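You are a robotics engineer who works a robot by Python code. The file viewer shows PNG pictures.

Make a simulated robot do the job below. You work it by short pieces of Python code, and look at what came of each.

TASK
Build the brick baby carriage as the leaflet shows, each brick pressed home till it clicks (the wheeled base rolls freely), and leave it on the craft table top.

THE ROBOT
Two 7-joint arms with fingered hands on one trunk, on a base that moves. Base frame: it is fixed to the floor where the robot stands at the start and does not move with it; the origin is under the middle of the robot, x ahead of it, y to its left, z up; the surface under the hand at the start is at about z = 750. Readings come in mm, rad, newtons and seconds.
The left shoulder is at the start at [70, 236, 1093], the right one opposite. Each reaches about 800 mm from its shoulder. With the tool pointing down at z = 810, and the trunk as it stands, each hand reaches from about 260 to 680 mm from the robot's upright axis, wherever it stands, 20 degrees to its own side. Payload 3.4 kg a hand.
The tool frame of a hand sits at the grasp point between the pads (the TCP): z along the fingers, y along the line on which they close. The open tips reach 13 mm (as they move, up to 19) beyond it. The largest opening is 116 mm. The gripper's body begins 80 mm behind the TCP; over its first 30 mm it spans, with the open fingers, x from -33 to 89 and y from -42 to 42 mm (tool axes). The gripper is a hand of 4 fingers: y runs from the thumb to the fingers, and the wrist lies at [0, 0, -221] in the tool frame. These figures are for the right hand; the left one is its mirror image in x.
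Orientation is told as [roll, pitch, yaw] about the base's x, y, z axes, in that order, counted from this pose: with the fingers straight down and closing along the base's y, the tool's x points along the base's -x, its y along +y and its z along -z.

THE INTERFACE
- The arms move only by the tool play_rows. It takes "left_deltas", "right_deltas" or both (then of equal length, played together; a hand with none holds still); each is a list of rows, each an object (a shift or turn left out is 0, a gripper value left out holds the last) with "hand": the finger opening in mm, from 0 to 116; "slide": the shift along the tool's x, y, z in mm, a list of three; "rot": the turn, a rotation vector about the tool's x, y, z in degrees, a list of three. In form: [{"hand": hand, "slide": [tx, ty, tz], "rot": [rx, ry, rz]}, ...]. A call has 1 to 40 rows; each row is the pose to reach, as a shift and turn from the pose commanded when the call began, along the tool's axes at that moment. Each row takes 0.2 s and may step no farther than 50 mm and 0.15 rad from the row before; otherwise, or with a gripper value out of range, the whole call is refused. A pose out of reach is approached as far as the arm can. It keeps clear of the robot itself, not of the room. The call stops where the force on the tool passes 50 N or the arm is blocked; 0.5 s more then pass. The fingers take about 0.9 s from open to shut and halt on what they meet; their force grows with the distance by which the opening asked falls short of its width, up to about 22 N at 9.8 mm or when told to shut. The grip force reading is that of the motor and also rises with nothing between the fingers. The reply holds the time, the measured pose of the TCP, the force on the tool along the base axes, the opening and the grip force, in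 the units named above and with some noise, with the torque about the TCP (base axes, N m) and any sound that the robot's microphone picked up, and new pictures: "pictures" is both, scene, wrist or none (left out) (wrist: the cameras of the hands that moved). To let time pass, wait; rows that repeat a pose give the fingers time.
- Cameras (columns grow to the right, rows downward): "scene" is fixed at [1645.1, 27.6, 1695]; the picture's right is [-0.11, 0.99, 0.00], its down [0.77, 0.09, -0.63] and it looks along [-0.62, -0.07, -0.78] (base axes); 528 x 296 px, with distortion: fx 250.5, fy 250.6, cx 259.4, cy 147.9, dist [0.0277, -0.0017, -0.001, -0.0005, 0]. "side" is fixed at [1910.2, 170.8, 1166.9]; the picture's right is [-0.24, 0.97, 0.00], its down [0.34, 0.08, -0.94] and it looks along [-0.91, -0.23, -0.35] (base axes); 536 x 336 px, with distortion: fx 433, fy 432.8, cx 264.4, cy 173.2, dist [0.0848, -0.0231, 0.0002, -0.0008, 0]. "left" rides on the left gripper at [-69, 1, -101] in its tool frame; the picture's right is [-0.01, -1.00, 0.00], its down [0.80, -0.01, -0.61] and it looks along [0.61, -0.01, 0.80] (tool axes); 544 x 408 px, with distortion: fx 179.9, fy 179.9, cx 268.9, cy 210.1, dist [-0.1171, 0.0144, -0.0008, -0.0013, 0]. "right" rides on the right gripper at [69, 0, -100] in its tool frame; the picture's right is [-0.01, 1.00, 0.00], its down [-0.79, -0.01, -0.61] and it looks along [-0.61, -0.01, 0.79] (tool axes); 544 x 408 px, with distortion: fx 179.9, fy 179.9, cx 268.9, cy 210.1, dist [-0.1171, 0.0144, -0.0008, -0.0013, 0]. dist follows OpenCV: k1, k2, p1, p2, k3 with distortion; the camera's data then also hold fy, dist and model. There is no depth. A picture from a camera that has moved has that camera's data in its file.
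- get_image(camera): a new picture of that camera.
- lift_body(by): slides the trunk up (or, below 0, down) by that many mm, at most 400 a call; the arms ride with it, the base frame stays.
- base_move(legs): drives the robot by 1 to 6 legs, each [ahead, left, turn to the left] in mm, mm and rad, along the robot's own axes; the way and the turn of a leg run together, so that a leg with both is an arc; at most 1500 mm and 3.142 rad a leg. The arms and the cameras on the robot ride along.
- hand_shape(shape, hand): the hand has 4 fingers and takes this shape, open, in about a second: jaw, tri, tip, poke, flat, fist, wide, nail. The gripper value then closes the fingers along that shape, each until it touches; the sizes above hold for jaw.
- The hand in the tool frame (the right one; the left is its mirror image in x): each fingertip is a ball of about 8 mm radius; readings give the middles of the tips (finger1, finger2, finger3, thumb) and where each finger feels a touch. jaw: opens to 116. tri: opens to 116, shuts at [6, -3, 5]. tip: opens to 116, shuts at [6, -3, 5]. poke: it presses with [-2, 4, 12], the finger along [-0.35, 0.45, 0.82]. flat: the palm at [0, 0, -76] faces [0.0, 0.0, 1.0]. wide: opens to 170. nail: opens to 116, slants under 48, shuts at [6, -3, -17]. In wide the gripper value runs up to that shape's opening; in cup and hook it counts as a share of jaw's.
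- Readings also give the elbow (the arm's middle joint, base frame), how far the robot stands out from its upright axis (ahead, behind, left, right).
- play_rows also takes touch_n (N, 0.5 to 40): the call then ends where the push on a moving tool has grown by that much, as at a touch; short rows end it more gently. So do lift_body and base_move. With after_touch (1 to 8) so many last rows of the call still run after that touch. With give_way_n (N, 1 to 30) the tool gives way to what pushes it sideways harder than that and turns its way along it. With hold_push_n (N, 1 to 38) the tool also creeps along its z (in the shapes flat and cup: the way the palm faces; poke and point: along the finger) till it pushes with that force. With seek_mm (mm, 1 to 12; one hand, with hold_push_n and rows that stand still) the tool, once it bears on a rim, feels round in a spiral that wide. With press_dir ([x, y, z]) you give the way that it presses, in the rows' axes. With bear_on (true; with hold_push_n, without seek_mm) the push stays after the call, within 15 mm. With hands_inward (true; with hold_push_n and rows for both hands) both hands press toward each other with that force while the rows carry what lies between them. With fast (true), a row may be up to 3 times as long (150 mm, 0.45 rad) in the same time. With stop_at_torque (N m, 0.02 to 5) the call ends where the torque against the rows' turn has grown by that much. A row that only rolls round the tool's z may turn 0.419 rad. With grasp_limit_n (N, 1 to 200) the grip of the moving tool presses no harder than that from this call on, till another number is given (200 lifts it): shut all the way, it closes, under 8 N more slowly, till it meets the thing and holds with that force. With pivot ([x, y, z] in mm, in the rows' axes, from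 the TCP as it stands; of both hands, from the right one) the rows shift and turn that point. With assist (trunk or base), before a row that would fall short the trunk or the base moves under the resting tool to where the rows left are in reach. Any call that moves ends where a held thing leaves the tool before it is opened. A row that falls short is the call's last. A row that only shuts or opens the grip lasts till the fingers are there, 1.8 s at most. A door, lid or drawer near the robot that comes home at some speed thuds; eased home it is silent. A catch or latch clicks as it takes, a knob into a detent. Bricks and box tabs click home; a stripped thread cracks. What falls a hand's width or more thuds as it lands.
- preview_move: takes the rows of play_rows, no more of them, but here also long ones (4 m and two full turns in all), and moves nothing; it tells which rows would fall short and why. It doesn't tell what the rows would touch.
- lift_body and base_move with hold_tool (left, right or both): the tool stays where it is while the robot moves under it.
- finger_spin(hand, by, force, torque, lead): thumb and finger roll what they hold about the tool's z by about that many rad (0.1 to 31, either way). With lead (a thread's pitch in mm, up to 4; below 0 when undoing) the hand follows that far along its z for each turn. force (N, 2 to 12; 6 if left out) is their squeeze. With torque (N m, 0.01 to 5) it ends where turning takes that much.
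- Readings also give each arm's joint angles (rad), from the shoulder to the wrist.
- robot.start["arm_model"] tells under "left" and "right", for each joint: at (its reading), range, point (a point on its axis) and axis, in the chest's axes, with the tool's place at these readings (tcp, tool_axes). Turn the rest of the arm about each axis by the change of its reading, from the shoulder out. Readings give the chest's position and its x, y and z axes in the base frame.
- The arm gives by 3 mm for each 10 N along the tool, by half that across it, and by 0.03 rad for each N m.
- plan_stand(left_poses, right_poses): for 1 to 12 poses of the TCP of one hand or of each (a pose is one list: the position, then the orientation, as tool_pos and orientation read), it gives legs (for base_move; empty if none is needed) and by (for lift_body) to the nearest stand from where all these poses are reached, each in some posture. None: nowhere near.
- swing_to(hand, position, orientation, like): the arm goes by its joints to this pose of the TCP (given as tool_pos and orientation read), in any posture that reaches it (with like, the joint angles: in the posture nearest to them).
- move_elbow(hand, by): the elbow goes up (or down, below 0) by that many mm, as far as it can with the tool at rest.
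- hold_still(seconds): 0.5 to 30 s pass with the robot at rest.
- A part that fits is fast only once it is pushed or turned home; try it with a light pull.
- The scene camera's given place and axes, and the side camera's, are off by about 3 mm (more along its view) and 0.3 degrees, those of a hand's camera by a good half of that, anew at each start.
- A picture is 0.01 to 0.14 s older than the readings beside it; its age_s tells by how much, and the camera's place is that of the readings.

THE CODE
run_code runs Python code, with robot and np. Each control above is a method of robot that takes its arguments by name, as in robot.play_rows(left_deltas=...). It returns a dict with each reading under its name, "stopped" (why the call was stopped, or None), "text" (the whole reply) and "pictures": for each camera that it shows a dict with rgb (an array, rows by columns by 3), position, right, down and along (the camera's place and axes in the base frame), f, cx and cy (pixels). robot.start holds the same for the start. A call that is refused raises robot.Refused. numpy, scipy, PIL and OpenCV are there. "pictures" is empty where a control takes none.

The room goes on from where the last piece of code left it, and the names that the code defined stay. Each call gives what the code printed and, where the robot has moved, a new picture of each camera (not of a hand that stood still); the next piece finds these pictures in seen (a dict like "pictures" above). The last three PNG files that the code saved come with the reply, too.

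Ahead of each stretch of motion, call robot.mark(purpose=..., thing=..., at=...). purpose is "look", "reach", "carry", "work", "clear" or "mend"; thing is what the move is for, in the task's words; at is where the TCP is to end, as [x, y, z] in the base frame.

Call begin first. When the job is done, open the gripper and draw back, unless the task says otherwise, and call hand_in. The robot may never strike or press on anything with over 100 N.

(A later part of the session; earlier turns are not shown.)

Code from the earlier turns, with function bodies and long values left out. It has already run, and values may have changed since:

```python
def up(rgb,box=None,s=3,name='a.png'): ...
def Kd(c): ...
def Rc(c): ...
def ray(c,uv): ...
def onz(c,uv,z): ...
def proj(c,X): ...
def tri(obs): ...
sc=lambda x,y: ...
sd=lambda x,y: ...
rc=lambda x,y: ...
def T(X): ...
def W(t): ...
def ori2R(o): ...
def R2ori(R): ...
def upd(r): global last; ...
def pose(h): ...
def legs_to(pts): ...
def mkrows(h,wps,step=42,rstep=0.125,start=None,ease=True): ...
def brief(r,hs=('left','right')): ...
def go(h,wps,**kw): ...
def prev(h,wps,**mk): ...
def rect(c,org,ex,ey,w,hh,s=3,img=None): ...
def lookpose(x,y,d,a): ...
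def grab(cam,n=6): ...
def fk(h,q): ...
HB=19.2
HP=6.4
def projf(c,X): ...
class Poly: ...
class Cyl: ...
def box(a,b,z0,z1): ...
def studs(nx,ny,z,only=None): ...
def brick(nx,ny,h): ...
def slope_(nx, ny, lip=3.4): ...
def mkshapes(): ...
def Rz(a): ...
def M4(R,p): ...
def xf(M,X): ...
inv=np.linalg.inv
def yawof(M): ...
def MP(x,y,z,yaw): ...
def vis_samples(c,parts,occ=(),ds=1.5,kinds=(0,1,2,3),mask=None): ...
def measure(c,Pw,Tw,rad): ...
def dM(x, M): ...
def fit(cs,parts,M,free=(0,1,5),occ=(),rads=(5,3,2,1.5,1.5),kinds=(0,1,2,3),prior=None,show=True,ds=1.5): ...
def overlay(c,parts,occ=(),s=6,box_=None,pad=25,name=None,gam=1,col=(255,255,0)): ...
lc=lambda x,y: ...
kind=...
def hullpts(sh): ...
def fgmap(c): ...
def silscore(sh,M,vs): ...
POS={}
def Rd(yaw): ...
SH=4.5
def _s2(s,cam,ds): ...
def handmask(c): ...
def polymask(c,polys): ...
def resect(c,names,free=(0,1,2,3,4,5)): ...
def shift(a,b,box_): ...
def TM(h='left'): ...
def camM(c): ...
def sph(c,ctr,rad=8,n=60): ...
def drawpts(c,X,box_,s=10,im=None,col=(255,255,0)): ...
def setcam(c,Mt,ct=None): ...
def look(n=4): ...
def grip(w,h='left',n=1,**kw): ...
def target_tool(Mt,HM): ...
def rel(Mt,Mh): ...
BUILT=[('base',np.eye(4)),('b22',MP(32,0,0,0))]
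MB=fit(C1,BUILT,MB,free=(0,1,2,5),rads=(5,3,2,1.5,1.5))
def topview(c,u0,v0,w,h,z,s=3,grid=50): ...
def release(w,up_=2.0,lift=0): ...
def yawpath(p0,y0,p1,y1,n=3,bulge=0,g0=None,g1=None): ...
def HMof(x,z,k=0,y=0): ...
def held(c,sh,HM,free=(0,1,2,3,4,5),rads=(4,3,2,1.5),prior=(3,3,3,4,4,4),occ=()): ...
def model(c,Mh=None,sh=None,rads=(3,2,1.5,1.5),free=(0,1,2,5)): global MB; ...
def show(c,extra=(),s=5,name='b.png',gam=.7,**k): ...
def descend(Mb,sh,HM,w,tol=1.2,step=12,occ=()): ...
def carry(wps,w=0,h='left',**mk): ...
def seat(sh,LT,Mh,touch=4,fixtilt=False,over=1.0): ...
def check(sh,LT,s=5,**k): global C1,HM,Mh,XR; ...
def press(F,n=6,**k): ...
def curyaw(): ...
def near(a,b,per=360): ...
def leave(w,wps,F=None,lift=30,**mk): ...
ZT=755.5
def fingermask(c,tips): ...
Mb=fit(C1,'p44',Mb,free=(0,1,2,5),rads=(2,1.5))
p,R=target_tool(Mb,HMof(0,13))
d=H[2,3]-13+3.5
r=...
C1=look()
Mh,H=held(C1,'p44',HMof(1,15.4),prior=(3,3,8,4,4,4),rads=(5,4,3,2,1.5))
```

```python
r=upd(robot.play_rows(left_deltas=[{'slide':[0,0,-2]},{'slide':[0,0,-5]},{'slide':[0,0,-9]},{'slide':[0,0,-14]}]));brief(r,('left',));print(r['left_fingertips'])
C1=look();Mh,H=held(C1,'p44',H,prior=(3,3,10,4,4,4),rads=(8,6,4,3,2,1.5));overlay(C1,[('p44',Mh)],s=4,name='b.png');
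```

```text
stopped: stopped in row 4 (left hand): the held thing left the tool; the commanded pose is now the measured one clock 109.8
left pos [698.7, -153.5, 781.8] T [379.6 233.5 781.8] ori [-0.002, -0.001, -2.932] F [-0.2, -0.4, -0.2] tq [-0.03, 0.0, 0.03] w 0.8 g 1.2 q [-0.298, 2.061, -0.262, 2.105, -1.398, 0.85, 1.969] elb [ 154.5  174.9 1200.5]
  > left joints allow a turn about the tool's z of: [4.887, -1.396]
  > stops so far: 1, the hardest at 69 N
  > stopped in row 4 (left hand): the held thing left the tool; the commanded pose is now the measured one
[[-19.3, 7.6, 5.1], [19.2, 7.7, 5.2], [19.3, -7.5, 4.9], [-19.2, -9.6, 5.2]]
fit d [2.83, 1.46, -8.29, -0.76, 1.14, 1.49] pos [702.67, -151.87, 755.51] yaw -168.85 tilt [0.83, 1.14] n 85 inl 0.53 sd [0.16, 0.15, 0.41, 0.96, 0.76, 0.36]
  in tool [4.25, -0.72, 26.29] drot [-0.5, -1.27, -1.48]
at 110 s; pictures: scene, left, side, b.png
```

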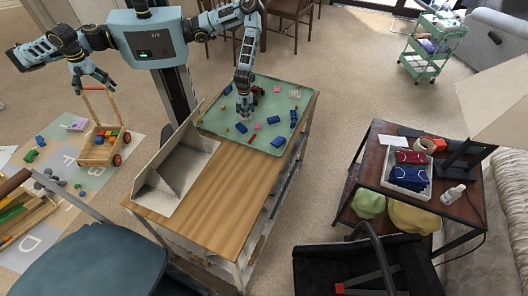

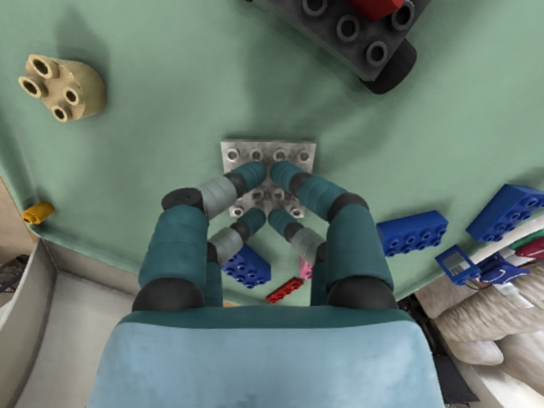

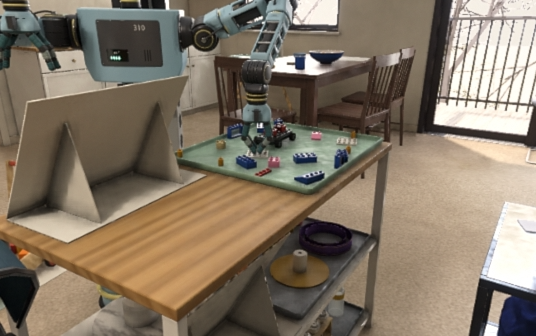

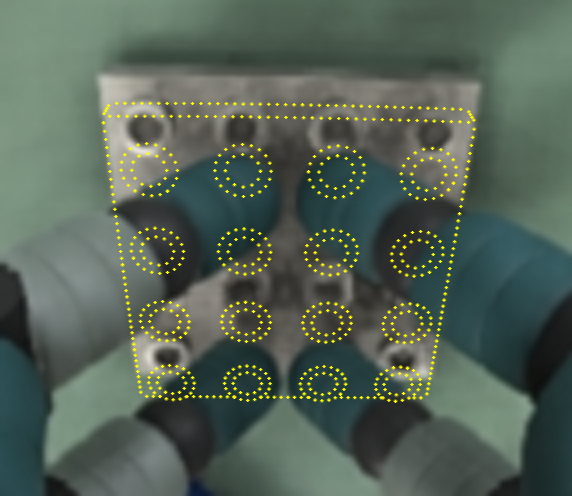

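```python
r=upd(robot.play_rows(left_deltas=[{'slide':[0,0,-6],'hand':30},{'slide':[0,0,-8],'hand':62},{'slide':[0,0,-8],'hand':62}],grasp_limit_n=12))
C1=look();Mb=fit(C1,'p44',MP(697,-153,ZT,191),rads=(8,6,4,3,2,1.5));Mb=fit(C1,'p44',Mb,free=(0,1,2,5),rads=(2,1.5))
overlay(C1,[('p44',Mb)],s=3,name='b.png');
```

```text
fit d [-0.04, -0.97, 0.0, 0.0, 0.0, 0.26] pos [696.96, -153.97, 755.5] yaw -168.74 tilt [0.0, 0.0] n 309 inl 0.89 sd [0.04, 0.04, 0.09]
fit d [-0.2, -0.06, 0.57, 0.0, 0.0, -0.05] pos [696.77, -154.02, 756.07] yaw -168.79 tilt [0.0, 0.0] n 308 inl 0.92 sd [0.06, 0.04, 0.13, 0.09]
at 111 s; pictures: scene, left, side, b.png
```

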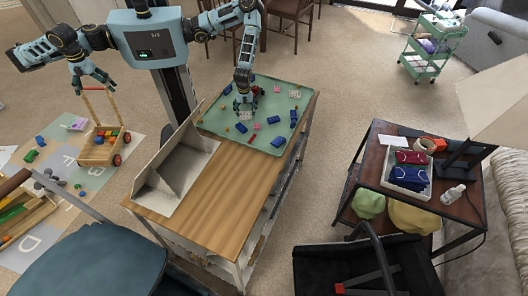

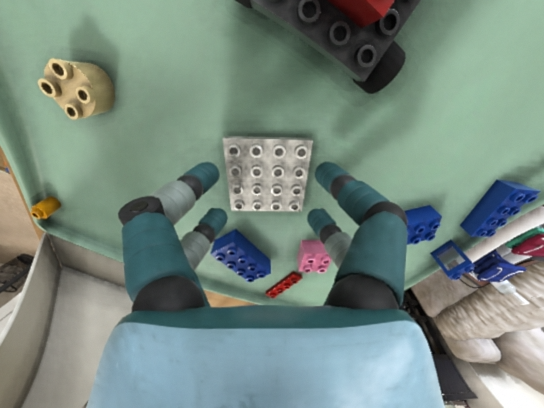

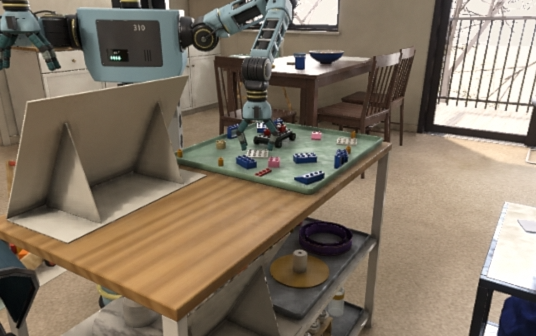

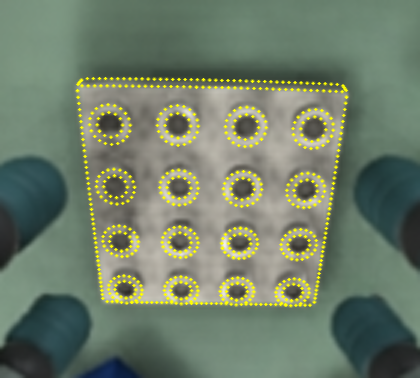

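```python
p,R=target_tool(Mb,HMof(-8,13))
r=go('left',[(p+[0,0,8],R),(p+[0,0,3],R)],step=8,ease=False)
C1=look();Mh,H=held(C1,'p44',inv(TM())@Mb)
d=H[2,3]-13+1.0
r=upd(robot.play_rows(left_deltas=[{'slide':[H[0,3]+8,H[1,3],d]}]*2+[{'slide':[H[0,3]+8,H[1,3],d],'hand':w} for w in(55,49,49)]));brief(r,('left',));print(r['left_fingertips'])
C1=look();Mh,H=held(C1,'p44',HMof(-8,15),prior=(3,3,8,4,4,4),rads=(5,4,3,2,1.5))
```

```text
stopped: None clock 112.2
left pos [704.8, -152.4, 771.6] T [385.  236.5 771.6] ori [-0.002, -0.001, -2.942] F [0.3, -0.7, 0.6] tq [0.01, 0.01, -0.02] w 62.2 g 0.1 q [-0.384, 2.035, -0.194, 2.068, -1.421, 0.85, 1.97] elb [ 159.5  180.5 1191.8]
  > left joints allow a turn about the tool's z of: [4.887, -1.047]
  > stops so far: 1, the hardest at 69 N
fit d [-0.09, 0.27, 0.05, -0.25, -0.39, -0.04] pos [696.68, -153.75, 756.11] yaw -168.84 tilt [-0.39, 0.25] n 272 inl 0.90 sd [0.07, 0.04, 0.12, 0.25, 0.18, 0.1]
  in tool [-8.22, -0.26, 15.49] drot [-0.33, 0.33, 0.04]
stopped: None clock 114.1
left pos [705.1, -153.3, 775.4] T [385.6 235.7 775.4] ori [-0.007, -0.001, -2.943] F [-0.6, -0.3, 19.8] tq [0.28, 0.11, 0.01] w 46.0 g 1.1 q [-0.384, 2.037, -0.185, 2.066, -1.417, 0.857, 1.969] elb [ 157.5  181.1 1193. ]
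  > left_mean force: [-0.75, -0.01, 12.72]
  > right_mean force: [-0.07, -0.04, 0.25]
  > left joints allow a turn about the tool's z of: [4.887, -1.047]
  > stops so far: 1, the hardest at 69 N
[[-19.5, 30.5, 4.6], [19.1, 29.9, 4.0], [19.0, -29.8, 3.7], [-19.4, -30.8, 4.4]]
fit d [-0.94, 2.6, -4.26, -0.33, -0.23, 0.65] pos [696.28, -152.18, 756.14] yaw -167.97 tilt [-0.09, -0.05] n 215 inl 0.89 sd [0.09, 0.06, 0.15, 0.32, 0.21, 0.11]
  in tool [-8.4, -2.7, 19.28] drot [-0.37, 0.16, -0.65]
at 114 s; pictures: scene, left, side
```

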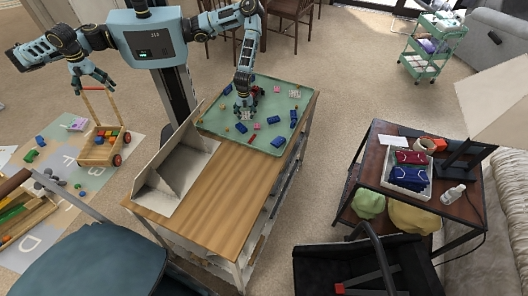

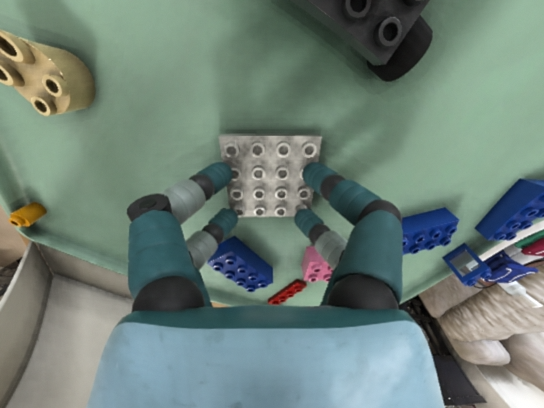

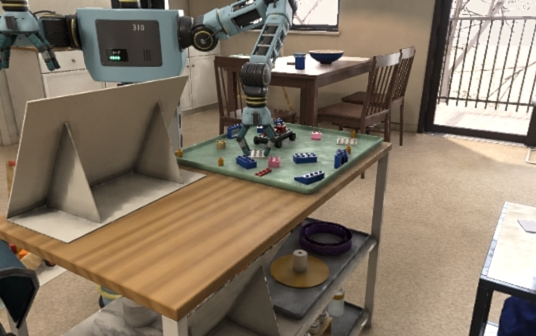

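```python
POS['whiteB']=MP(696.3,-152.2,ZT,12.0)
Mb=MP(706,-6,ZT,116);HM=HMof(0,17.8)
p,R=target_tool(Mb,HM);p0,_=pose('left')
robot.mark(purpose='reach',thing='blue 2x4 brick',at=list(p))
wps=[(p0+[0,0,40],None,46)]+yawpath(p0+[0,0,40],191,p+[0,0,42],116,3,bulge=12,g0=46,g1=46)
r=go('left',wps,step=25,rstep=.14,grasp_limit_n=200)
C1=look();Mb=fit(C1,'b42',Mb,rads=(8,5,3,2,1.5));Mb=fit(C1,'b42',Mb,free=(0,1,2,5),rads=(2,1.5,1.5),prior=(9,9,1,9,9,9))
for n in['blueD','win2B','slope','yelD']: print(n,POS[n][:3,3])
up(C1['rgb'].astype(np.uint8),(0,0,544,310),2.5,'a.png')
```

```text
stopped: None clock 117.7
left pos [705.7, -3.2, 807.2] T [339.  378.4 807.2] ori [-0.003, 0.008, 2.026] F [0.7, -0.3, 0.0] tq [0.0, 0.0, 0.01] w 46.1 g 0.0 q [-0.346, 1.778, -0.037, 1.538, -1.339, 1.19, 0.119] elb [ 125.6  184.4 1136.4]
  > left joints allow a turn about the tool's z of: [3.142, -3.491]
  > stops so far: 1, the hardest at 69 N
fit d [3.21, -2.94, 0.0, 0.0, 0.0, 1.82] pos [709.21, -8.94, 755.5] yaw 117.82 tilt [0.0, 0.0] n 84 inl 0.68 sd [0.09, 0.09, 0.25]
fit d [0.07, -0.08, -0.23, 0.0, 0.0, -0.03] pos [709.28, -9.02, 755.27] yaw 117.79 tilt [0.0, 0.0] n 85 inl 0.71 sd [0.11, 0.14, 0.3, 0.25]
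blueD [663.4  96.7 754. ]
win2B [745.  97. 754.]
slope [849.3  25.7 754. ]
yelD [587.7 110.2 754. ]
at 118 s; pictures: scene, left, side, a.png
```

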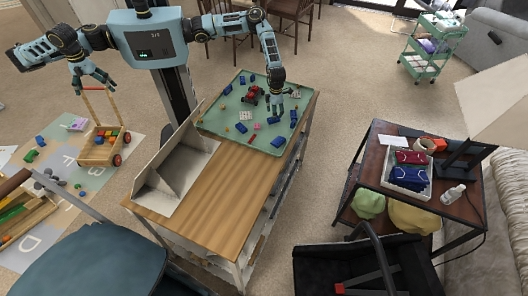

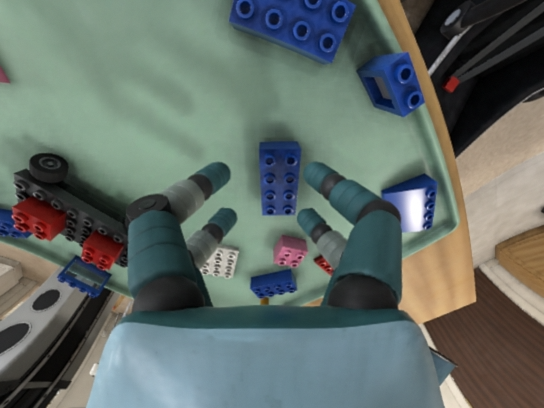

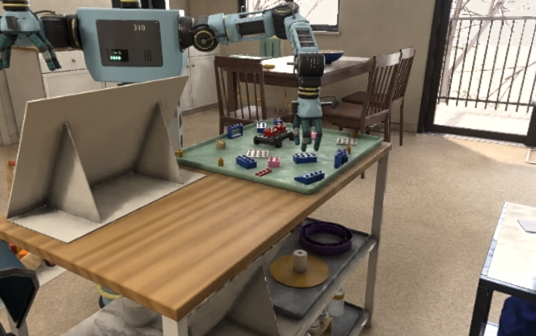

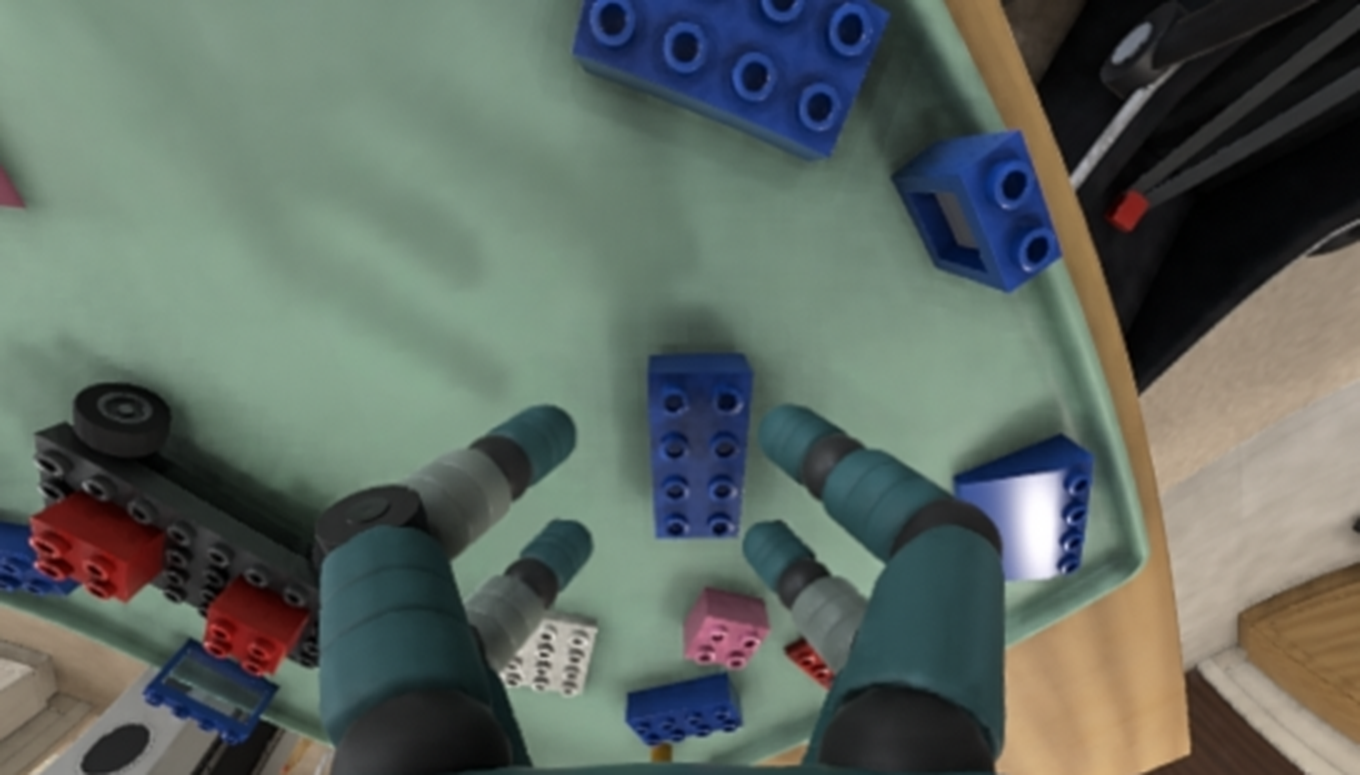

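```python
def from2(c,sh,uvs,loc,z0=None,s=2.5):
    """init pose from two picked pixels and their local coords"""
    z0=ZT if z0 is None else z0;loc=np.array(loc,float)
    a=np.array([onz(c,np.array(u)/s-.5,z0+l[2]) for u,l in zip(uvs,loc)])
    y=np.arctan2(*(a[1]-a[0])[1::-1])-np.arctan2(*(loc[1]-loc[0])[1::-1]);R=Rz(y);p=a.mean(0)-R@loc.mean(0)
    return M4(R,p)
hs=HB+SH
Mb=fit(C1,'b42',from2(C1,'b42',[(674,402),(720,525)],[(24,8,hs),(-24,-8,hs)]),rads=(3,2,1.5));Mb=fit(C1,'b42',Mb,free=(0,1,2,5),rads=(2,1.5,1.5),prior=(9,9,1,9,9,9))
POS['blueD']=fit(C1,'b42',from2(C1,'b42',[(612,20),(818,106)],[(-24,-8,hs),(24,-8,hs)]),rads=(3,2,1.5))
POS['win2B']=fit(C1,'w2',from2(C1,'w2',[(1012,184),(1035,248)],[(-8,0,2*HB+SH),(8,0,2*HB+SH)]),rads=(3,2,1.5))
POS['slope']=fit(C1,'s34',from2(C1,'s34',[(1078,484),(1068,563)],[(-16,-24,hs),(-16,24,hs)]),rads=(3,2,1.5))
for n in['blueD','win2B','slope']: print(n,T(POS[n][:3,3]))
overlay(C1,[('b42',Mb)]+[(kind[n],POS[n]) for n in['blueD','win2B','slope']],s=4,name='a.png',pad=8);
```

```text
fit d [0.52, -1.02, 0.0, 0.0, 0.0, -0.34] pos [718.13, -4.3, 755.5] yaw 117.45 tilt [0.0, 0.0] n 198 inl 0.94 sd [0.05, 0.06, 0.12]
fit d [0.06, -0.09, -0.26, 0.0, 0.0, -0.0] pos [718.19, -4.4, 755.24] yaw 117.45 tilt [0.0, 0.0] n 199 inl 0.95 sd [0.07, 0.1, 0.21, 0.12]
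fit d [0.31, 0.21, 0.0, 0.0, 0.0, -0.16] pos [671.83, 98.18, 755.5] yaw 7.93 tilt [0.0, 0.0] n 138 inl 0.91 sd [0.05, 0.03, 0.1]
fit d [0.85, 0.21, 0.0, 0.0, 0.0, 0.53] pos [745.62, 96.91, 755.5] yaw -21.99 tilt [0.0, 0.0] n 149 inl 0.86 sd [0.05, 0.04, 0.22]
fit d [4.24, -1.1, 0.0, 0.0, 0.0, 1.3] pos [859.85, 29.7, 755.5] yaw -126.22 tilt [0.0, 0.0] n 150 inl 0.78 sd [0.1, 0.08, 0.24]
blueD [275.  464.  755.5]
win2B [345.5 486.  755.5]
slope [475.1 458.  755.5]
at 118 s; pictures: a.png
```

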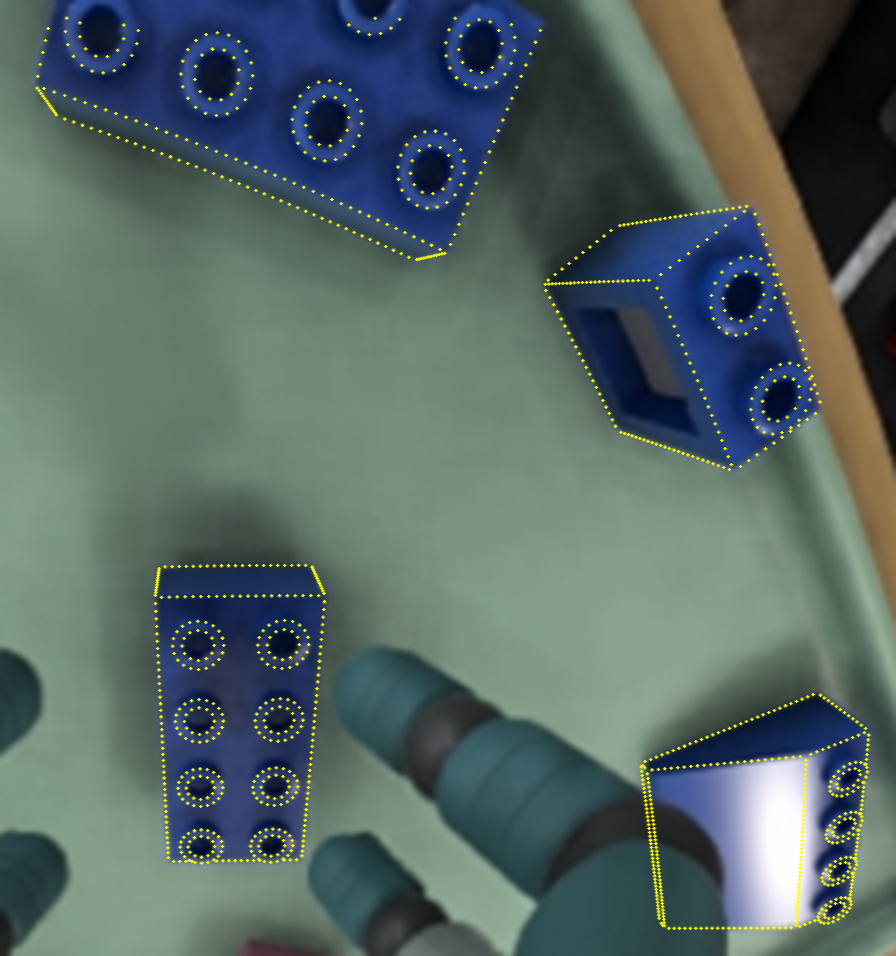

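```python
p,R=target_tool(Mb,HMof(0,17.8));r=go('left',[(p+[0,0,24],R,44),(p,R,44)],step=12)
C1=look();Mh,H=held(C1,'b42',inv(TM())@Mb,free=(0,1,2,5))
if abs(H[2,3]-17.5)<1.6 and abs(H[1,3])<3:
    r=grip(18)
    C1=look();Mh,HM=held(C1,'b42',H);overlay(C1,[('b42',Mh)],s=4,name='b.png');
```

```text
stopped: None clock 119.1
left pos [717.3, -6.6, 772.5] T [351.1 378.8 772.5] ori [0.004, -0.001, 2.044] F [0.2, 0.4, 0.0] tq [0.0, -0.02, -0.02] w 44.5 g 0.0 q [-0.698, 1.868, 0.154, 1.48, -1.255, 1.051, 0.136] elb [ 157.6  192.3 1138.7]
  > left joints allow a turn about the tool's z of: [3.142, -3.491]
  > stops so far: 1, the hardest at 69 N
fit d [0.39, -0.64, 0.7, 0.0, 0.0, -0.09] pos [718.58, -5.04, 755.94] yaw 117.37 tilt [-0.0, -0.0] n 190 inl 0.84 sd [0.05, 0.08, 0.15, 0.11]
  in tool [-0.79, -1.92, 16.56] drot [0.0, -0.0, 0.09]
stopped: None clock 120.4
left pos [717.9, -6.1, 774.5] T [351.5 379.5 774.5] ori [0.003, 0.0, 2.045] F [-0.1, 1.0, 5.9] tq [-0.06, 0.04, 0.01] w 24.7 g 15.2 q [-0.691, 1.868, 0.154, 1.482, -1.255, 1.054, 0.138] elb [ 153.3  192.9 1140.8]
  > left_mean force: [-0.21, 0.37, 4.08]
  > left_touch: [[-19.1, 16.7, 3.6], [18.7, 15.6, 4.1], [19.3, -15.2, 4.4], [-18.8, -15.7, 2.4]]
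  > right_mean force: [0.12, 0.05, -0.04]
  > left joints allow a turn about the tool's z of: [3.142, -3.491]
  > stops so far: 1, the hardest at 69 N
[[-19.2, 18.0, 3.4], [19.2, 16.7, 4.0], [18.8, -17.8, 3.7], [-18.9, -17.7, 3.1]]
fit d [-1.22, -0.76, -2.41, -0.02, 0.29, 0.56] pos [717.98, -5.3, 755.52] yaw 117.98 tilt [0.21, 0.05] n 119 inl 0.83 sd [0.17, 0.16, 0.2, 0.31, 0.45, 0.23]
  in tool [-0.68, -0.49, 18.98] drot [-0.26, -0.11, -0.56]
at 120 s; pictures: scene, left, side, b.png
```

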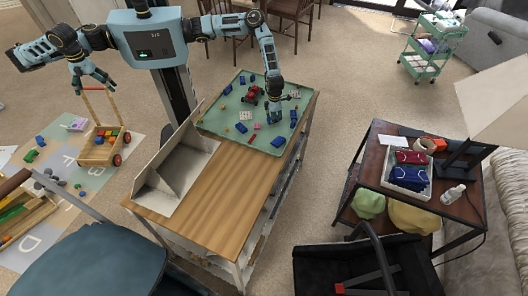

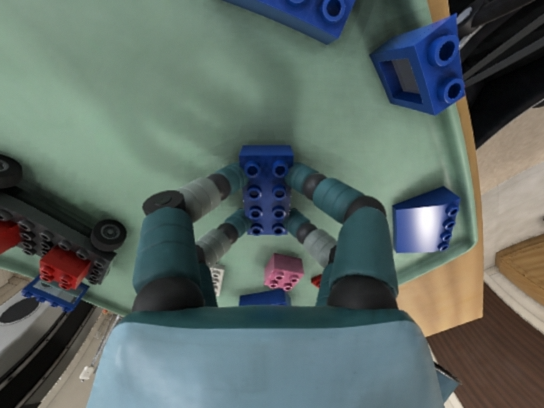

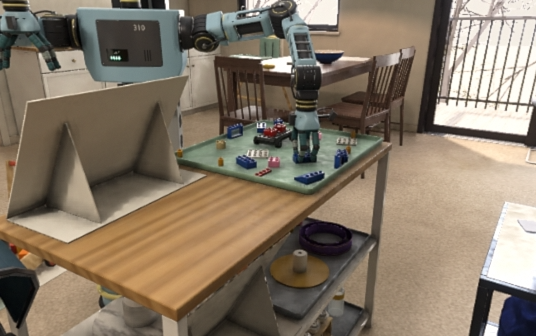

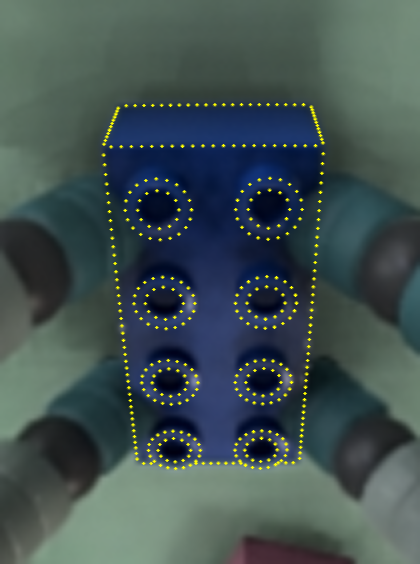

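```python
BASE_M=MB.copy();BASE_BUILT=list(BUILT)
MB=MP(491.5,100.5,ZT,91.7);BUILT=[('p44',np.eye(4))];LT=MP(-32,-16,HP,0)
p0,R0_=pose('left');p,R=target_tool(MB@LT,HMof(HM[0,3],HM[2,3],0,HM[1,3]))
wps=[(p0+[0,0,32],R0_),((p0+p)/2+[0,-12,40],Rd(104)),(p+[0,0,30],R),(p+[0,0,14],R)]
robot.mark(purpose='carry',thing='blue 2x4 brick',at=list(p))
r=carry(wps,w=None,step=28)
C1=look();Mh,HM=held(C1,'b42',HM);model(C1,Mh,'b42',rads=(8,5,3,2,1.5,1.5),free=(0,1,5));model(C1,Mh,'b42',rads=(2,1.5));rel(MB@LT,Mh);show(C1,[('b42',Mh)],s=4)
```

```text
stopped: None clock 123.2
left pos [508.1, 68.6, 791.2] T [128.9 384.5 791.2] ori [-0.001, 0.002, 1.601] F [0.0, -0.3, 0.2] tq [-0.02, 0.0, -0.01] w 23.6 g 11.7 q [0.36, 2.019, -1.182, 1.47, -0.941, 0.925, -0.923] elb [  74.6  135.2 1183.7]
  > left_touch: [[-19.6, 15.3, 3.9], [18.8, 14.6, 3.7], [19.6, -16.7, 4.3], [-18.1, -15.9, 3.6]]
  > left joints allow a turn about the tool's z of: [2.094, -5.061]
  > stops so far: 1, the hardest at 69 N
fit d [0.35, -0.37, -0.38, -0.15, -0.71, 0.04] pos [508.94, 68.88, 771.84] yaw 92.58 tilt [-0.73, 0.21] n 126 inl 0.81 sd [0.2, 0.16, 0.22, 0.22, 0.56, 0.24]
  in tool [-0.3, -0.83, 19.36] drot [0.7, 0.17, -0.04]
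fit d [2.07, -0.13, 0.0, 0.0, 0.0, -0.18] pos [493.57, 100.37, 755.5] yaw 91.52 tilt [0.0, 0.0] n 218 inl 0.86 sd [0.04, 0.03, 0.09]
fit d [-0.1, -0.04, -0.52, 0.0, 0.0, -0.04] pos [493.46, 100.33, 754.98] yaw 91.48 tilt [0.0, 0.0] n 218 inl 0.91 sd [0.05, 0.04, 0.17, 0.09]
REL pos [0.17, 1.34, 10.46] rot [-0.73, 0.24, 1.1]
at 123 s; pictures: scene, left, side, b.png
```

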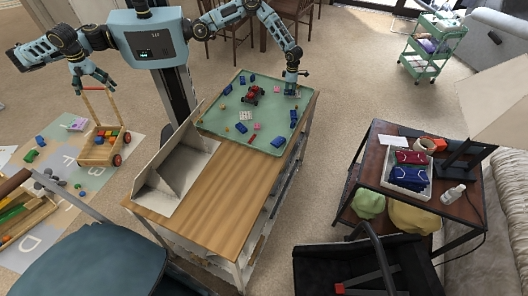

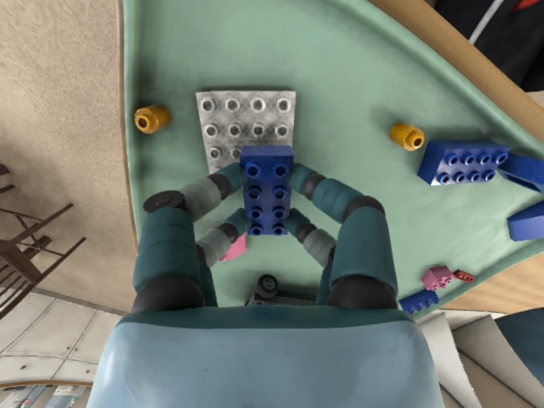

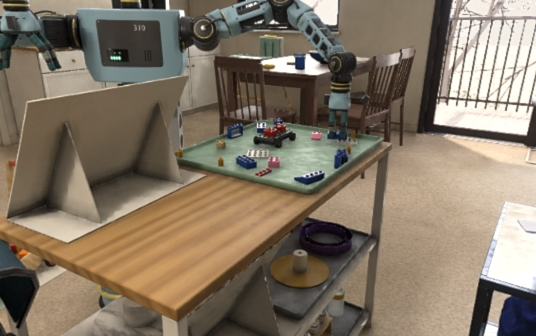

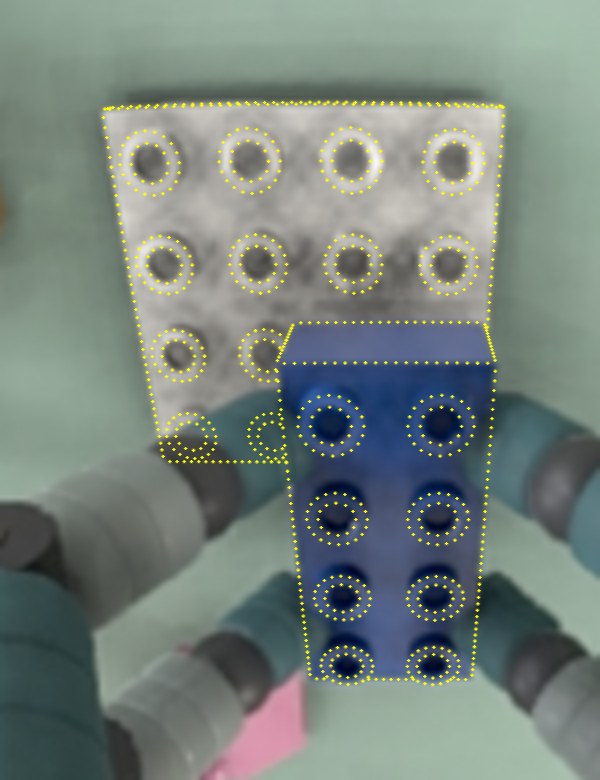

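```python
for n,uv in(('yelA',(146,122)),('yelD',(416,138))):
    a=onz(C1,np.array(uv,float),ZT+hs);POS[n]=fit(C1,'r1',MP(a[0],a[1],ZT,0),free=(0,1),rads=(4,3,2,1.5),show=False);print(n,POS[n][:3,3],T(POS[n][:3,3]))
robot.mark(purpose='work',thing='blue 2x4 brick',at=list(p))
r=grip(8)
C1=look();Mh,HM=held(C1,'b42',HM)
r=seat('b42',LT,Mh)
X=check('b42',LT,s=4)
if np.hypot(*X[:2,3])<1.0 and abs(yawof(X))<1.5:
    ok=press(20,8);X=check('b42',LT,s=4)
```

```text
yelA [430.4 116.7 755.5] [ 40.  405.8 755.5]
yelD [608.5 112.8 755.5] [210.3 458.  755.5]
stopped: None clock 123.8
left pos [508.3, 68.6, 791.4] T [129.1 384.6 791.4] ori [-0.001, 0.002, 1.603] F [0.0, 0.1, 0.3] tq [0.02, 0.01, -0.01] w 23.1 g 21.9 q [0.36, 2.019, -1.182, 1.47, -0.941, 0.923, -0.92] elb [  76.6  134.7 1184.2]
  > left_mean force: [0.11, -0.08, 0.0]
  > left_touch: [[-19.0, 15.5, 4.8], [18.8, 15.9, 3.5], [19.3, -15.4, 4.3], [-18.1, -16.0, 3.4]]
  > right_mean force: [-0.27, -0.66, 0.07]
  > left joints allow a turn about the tool's z of: [2.094, -5.061]
  > stops so far: 1, the hardest at 69 N
[[-19.2, 18.0, 3.4], [19.2, 16.7, 4.0], [17.8, -16.1, 4.5], [-17.9, -16.9, 3.0]]
fit d [-0.14, 0.0, 0.12, 0.15, 0.13, 0.22] pos [509.0, 68.89, 772.16] yaw 92.91 tilt [-0.6, 0.05] n 116 inl 0.77 sd [0.22, 0.16, 0.22, 0.22, 0.59, 0.24]
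  in tool [-0.31, -0.69, 19.24] drot [-0.13, -0.16, -0.22]
stopped: None clock 125.4
left pos [509.4, 69.1, 783.7] T [130.  385.4 783.7] ori [0.0, 0.003, 1.581] F [2.0, -0.5, 6.7] tq [-0.02, -0.05, -0.03] w 23.4 g 22.3 q [0.356, 1.993, -1.185, 1.452, -0.949, 0.915, -0.942] elb [  77.5  139.2 1179.8]
  > left_touch: [[-19.3, 15.8, 3.8], -, -, -]
  > left joints allow a turn about the tool's z of: [2.094, -5.061]
  > stops so far: 1, the hardest at 69 N
[[-19.2, 18.0, 3.4], [19.2, 16.7, 4.0], [19.0, -18.0, 4.7], [-17.9, -16.9, 3.0]]
fit d [-0.13, -0.2, 0.75, 0.16, -0.08, -0.08] pos [509.96, 69.16, 765.21] yaw 91.57 tilt [-0.63, -0.03] n 111 inl 0.85 sd [0.19, 0.16, 0.21, 0.22, 0.53, 0.24]
  in tool [-0.11, -0.56, 18.49] drot [0.09, -0.16, 0.08]
fit d [-0.0, 0.01, 0.53, 0.0, 0.0, 0.1] pos [493.46, 100.33, 755.51] yaw 91.58 tilt [0.0, 0.0] n 213 inl 0.81 sd [0.05, 0.04, 0.16, 0.09]
REL pos [0.38, 0.36, 3.3] rot [-0.63, -0.02, -0.01]
stopped: None clock 127.2
left pos [508.1, 68.2, 781.4] T [129.  384.1 781.4] ori [0.003, -0.008, 1.581] F [-0.3, 0.0, 19.7] tq [0.1, 0.12, -0.04] w 23.4 g 21.9 q [0.349, 1.984, -1.187, 1.447, -0.956, 0.902, -0.937] elb [  79.9  140.7 1173.3]
  > left_mean force: [0.61, -0.69, 15.0]
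  > left_touch: [[-18.8, 15.8, 4.3], [18.5, 15.5, 4.0], [19.4, -15.8, 3.1], [-18.1, -15.7, 4.3]]
  > right_mean force: [0.27, 0.12, -0.11]
  > left joints allow a turn about the tool's z of: [2.094, -5.061]
  > stops so far: 1, the hardest at 69 N
[[-19.3, 16.1, 4.9], [19.2, 16.7, 4.0], [18.3, -17.1, 4.5], [-17.9, -16.9, 3.0]]
fit d [0.14, 0.46, 2.42, 2.27, 0.07, -0.27] pos [508.75, 68.92, 765.34] yaw 91.30 tilt [-0.39, -2.93] n 103 inl 0.80 sd [0.22, 0.16, 0.23, 0.21, 0.59, 0.26]
  in tool [-0.59, -0.7, 16.07] drot [-0.05, -2.27, 0.26]
fit d [-0.61, -0.21, 0.27, 0.0, 0.0, -0.26] pos [492.85, 100.12, 755.77] yaw 91.32 tilt [0.0, 0.0] n 212 inl 0.86 sd [0.05, 0.03, 0.16, 0.08]
REL pos [0.44, 0.82, 3.16] rot [-0.45, -2.92, -0.03]
at 127 s; pictures: scene, right, left, side, b.png
```

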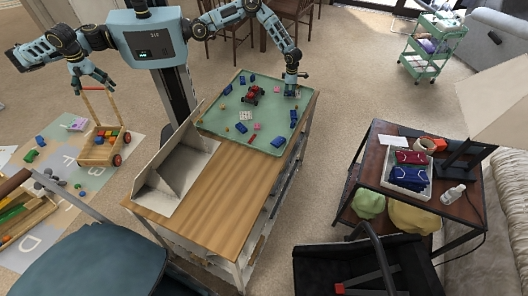

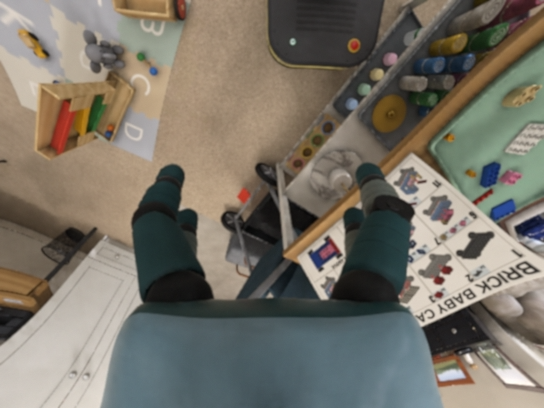

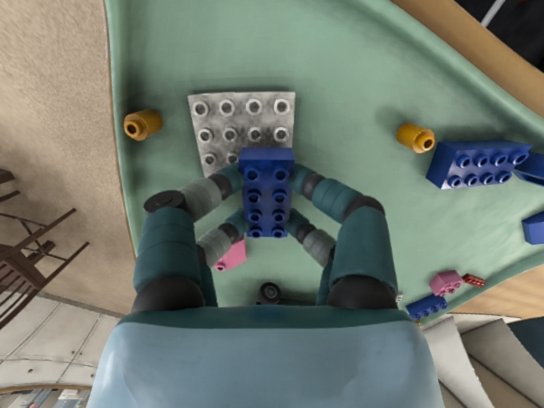

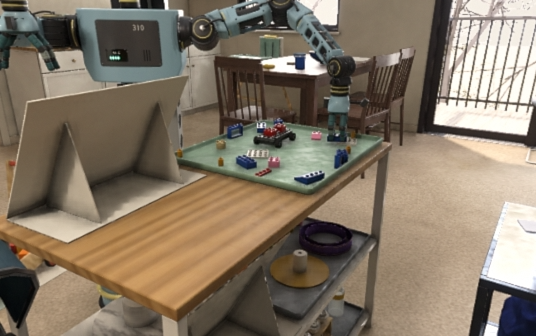

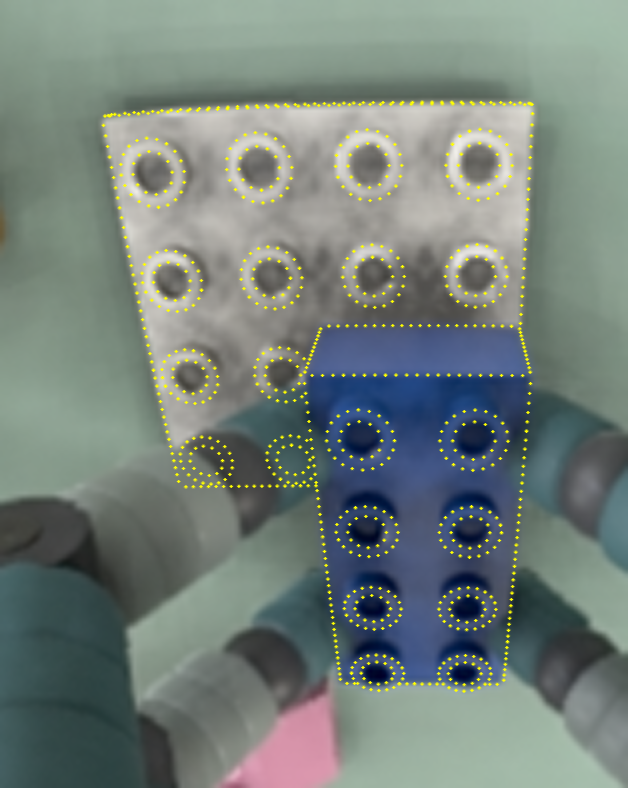

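```python
import inspect
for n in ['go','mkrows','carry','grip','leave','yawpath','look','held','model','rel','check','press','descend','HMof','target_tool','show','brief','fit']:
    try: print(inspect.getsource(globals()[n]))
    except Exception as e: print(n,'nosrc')
Mh=check('b42',LT)
```

```text
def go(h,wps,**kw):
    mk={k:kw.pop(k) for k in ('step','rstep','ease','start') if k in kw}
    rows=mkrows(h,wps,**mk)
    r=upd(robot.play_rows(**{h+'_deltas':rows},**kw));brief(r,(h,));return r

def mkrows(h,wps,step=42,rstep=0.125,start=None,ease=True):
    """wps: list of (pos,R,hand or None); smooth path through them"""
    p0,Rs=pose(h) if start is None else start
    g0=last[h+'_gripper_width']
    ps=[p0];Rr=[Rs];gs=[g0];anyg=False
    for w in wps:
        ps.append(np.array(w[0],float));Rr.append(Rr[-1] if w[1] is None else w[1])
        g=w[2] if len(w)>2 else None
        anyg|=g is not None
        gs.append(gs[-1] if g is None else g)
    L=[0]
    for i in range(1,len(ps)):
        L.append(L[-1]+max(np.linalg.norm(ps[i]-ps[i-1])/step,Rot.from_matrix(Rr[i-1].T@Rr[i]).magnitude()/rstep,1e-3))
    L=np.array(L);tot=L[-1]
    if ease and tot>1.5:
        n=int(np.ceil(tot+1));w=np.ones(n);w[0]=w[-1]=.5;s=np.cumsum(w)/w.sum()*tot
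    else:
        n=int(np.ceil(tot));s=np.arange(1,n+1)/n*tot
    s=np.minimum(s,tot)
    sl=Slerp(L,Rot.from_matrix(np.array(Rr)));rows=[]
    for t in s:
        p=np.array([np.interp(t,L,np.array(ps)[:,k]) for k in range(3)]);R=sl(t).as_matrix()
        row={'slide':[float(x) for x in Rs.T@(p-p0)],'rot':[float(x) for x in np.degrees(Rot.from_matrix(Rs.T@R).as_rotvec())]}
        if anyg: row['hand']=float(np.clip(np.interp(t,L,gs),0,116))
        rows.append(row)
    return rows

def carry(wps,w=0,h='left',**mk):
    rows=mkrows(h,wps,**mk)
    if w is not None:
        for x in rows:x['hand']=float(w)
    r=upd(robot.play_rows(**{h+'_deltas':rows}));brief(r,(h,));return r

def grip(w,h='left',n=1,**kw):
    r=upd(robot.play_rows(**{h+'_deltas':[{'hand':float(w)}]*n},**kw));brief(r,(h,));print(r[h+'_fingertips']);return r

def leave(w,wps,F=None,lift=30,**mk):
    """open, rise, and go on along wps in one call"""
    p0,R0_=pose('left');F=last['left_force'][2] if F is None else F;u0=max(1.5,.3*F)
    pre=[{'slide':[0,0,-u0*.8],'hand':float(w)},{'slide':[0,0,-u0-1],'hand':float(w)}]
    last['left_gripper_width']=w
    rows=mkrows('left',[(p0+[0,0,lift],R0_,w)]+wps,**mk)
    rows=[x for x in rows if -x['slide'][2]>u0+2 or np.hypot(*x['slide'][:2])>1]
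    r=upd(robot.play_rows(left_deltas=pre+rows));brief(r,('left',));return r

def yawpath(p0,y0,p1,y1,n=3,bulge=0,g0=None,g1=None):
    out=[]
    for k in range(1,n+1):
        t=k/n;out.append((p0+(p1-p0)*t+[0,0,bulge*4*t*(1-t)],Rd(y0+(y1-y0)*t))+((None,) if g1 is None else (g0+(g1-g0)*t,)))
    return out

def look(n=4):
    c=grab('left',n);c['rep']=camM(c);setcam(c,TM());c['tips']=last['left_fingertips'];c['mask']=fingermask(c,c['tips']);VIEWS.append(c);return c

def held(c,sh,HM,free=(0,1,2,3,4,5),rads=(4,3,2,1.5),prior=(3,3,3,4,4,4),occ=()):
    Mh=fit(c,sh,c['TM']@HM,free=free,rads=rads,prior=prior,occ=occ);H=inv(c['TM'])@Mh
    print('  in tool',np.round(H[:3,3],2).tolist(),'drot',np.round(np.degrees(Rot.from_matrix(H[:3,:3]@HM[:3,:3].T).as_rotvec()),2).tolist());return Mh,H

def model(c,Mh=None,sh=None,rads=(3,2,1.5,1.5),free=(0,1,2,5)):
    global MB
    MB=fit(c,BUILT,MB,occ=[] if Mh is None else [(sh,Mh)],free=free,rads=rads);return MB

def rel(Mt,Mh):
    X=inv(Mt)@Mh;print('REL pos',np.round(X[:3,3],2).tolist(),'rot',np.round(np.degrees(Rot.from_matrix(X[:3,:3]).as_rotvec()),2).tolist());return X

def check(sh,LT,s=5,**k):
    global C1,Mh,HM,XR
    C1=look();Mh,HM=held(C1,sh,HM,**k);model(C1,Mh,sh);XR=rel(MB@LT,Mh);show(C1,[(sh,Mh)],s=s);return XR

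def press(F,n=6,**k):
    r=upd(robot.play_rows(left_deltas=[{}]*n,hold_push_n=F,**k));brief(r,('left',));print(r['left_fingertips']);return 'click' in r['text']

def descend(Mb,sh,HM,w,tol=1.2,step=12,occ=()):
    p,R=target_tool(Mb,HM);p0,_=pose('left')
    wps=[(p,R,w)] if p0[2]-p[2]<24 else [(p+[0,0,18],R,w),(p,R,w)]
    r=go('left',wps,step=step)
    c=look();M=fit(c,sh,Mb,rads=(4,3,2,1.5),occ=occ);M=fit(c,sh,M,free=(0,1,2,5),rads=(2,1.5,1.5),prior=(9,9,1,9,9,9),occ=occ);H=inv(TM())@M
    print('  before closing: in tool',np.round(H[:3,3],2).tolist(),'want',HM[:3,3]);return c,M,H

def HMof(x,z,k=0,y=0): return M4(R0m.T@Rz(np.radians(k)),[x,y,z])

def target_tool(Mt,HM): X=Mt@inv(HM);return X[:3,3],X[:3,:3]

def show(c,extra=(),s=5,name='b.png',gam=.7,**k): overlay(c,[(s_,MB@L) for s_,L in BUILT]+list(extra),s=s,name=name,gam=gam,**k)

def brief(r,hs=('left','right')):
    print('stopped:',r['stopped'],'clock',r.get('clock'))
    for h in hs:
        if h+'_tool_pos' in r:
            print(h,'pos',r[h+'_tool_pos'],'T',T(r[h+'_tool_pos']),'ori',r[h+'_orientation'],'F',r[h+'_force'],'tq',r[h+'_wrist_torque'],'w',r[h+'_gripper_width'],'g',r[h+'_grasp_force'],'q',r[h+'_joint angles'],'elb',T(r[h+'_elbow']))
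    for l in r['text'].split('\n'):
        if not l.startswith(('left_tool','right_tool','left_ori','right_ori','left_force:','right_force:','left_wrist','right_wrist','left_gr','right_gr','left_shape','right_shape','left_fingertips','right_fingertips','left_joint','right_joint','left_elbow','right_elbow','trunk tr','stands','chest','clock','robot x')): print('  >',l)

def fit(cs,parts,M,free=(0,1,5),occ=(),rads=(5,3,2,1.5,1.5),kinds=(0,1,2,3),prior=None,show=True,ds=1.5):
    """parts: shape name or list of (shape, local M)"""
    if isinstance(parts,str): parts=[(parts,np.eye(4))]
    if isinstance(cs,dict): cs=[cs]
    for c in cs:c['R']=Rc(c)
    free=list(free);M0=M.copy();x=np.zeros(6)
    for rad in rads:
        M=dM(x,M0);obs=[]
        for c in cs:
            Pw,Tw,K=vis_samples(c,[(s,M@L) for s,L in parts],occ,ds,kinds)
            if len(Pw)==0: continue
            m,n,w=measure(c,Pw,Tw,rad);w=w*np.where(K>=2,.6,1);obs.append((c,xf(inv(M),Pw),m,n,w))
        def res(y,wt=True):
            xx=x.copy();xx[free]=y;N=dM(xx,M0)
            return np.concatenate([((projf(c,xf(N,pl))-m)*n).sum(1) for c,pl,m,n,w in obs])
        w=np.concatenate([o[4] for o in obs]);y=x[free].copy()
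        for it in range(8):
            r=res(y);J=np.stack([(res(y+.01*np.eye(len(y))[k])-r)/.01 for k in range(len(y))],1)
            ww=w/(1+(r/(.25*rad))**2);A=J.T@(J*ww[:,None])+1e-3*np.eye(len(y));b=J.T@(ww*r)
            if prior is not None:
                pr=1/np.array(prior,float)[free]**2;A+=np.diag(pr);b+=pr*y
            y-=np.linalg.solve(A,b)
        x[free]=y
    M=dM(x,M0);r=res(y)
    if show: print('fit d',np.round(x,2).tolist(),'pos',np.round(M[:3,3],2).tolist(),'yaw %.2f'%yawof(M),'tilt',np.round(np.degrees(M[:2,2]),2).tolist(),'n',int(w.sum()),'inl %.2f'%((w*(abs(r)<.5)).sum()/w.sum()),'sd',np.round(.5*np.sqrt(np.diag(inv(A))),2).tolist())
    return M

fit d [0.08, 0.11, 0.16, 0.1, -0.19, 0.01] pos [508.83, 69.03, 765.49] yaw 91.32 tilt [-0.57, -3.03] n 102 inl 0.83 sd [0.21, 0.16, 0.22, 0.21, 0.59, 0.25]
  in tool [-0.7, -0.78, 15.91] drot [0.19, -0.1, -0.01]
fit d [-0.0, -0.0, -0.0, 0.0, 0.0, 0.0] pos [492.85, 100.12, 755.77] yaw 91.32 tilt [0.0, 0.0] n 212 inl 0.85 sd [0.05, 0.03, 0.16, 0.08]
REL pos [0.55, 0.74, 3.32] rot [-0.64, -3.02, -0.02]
at 127 s; pictures: b.png
```

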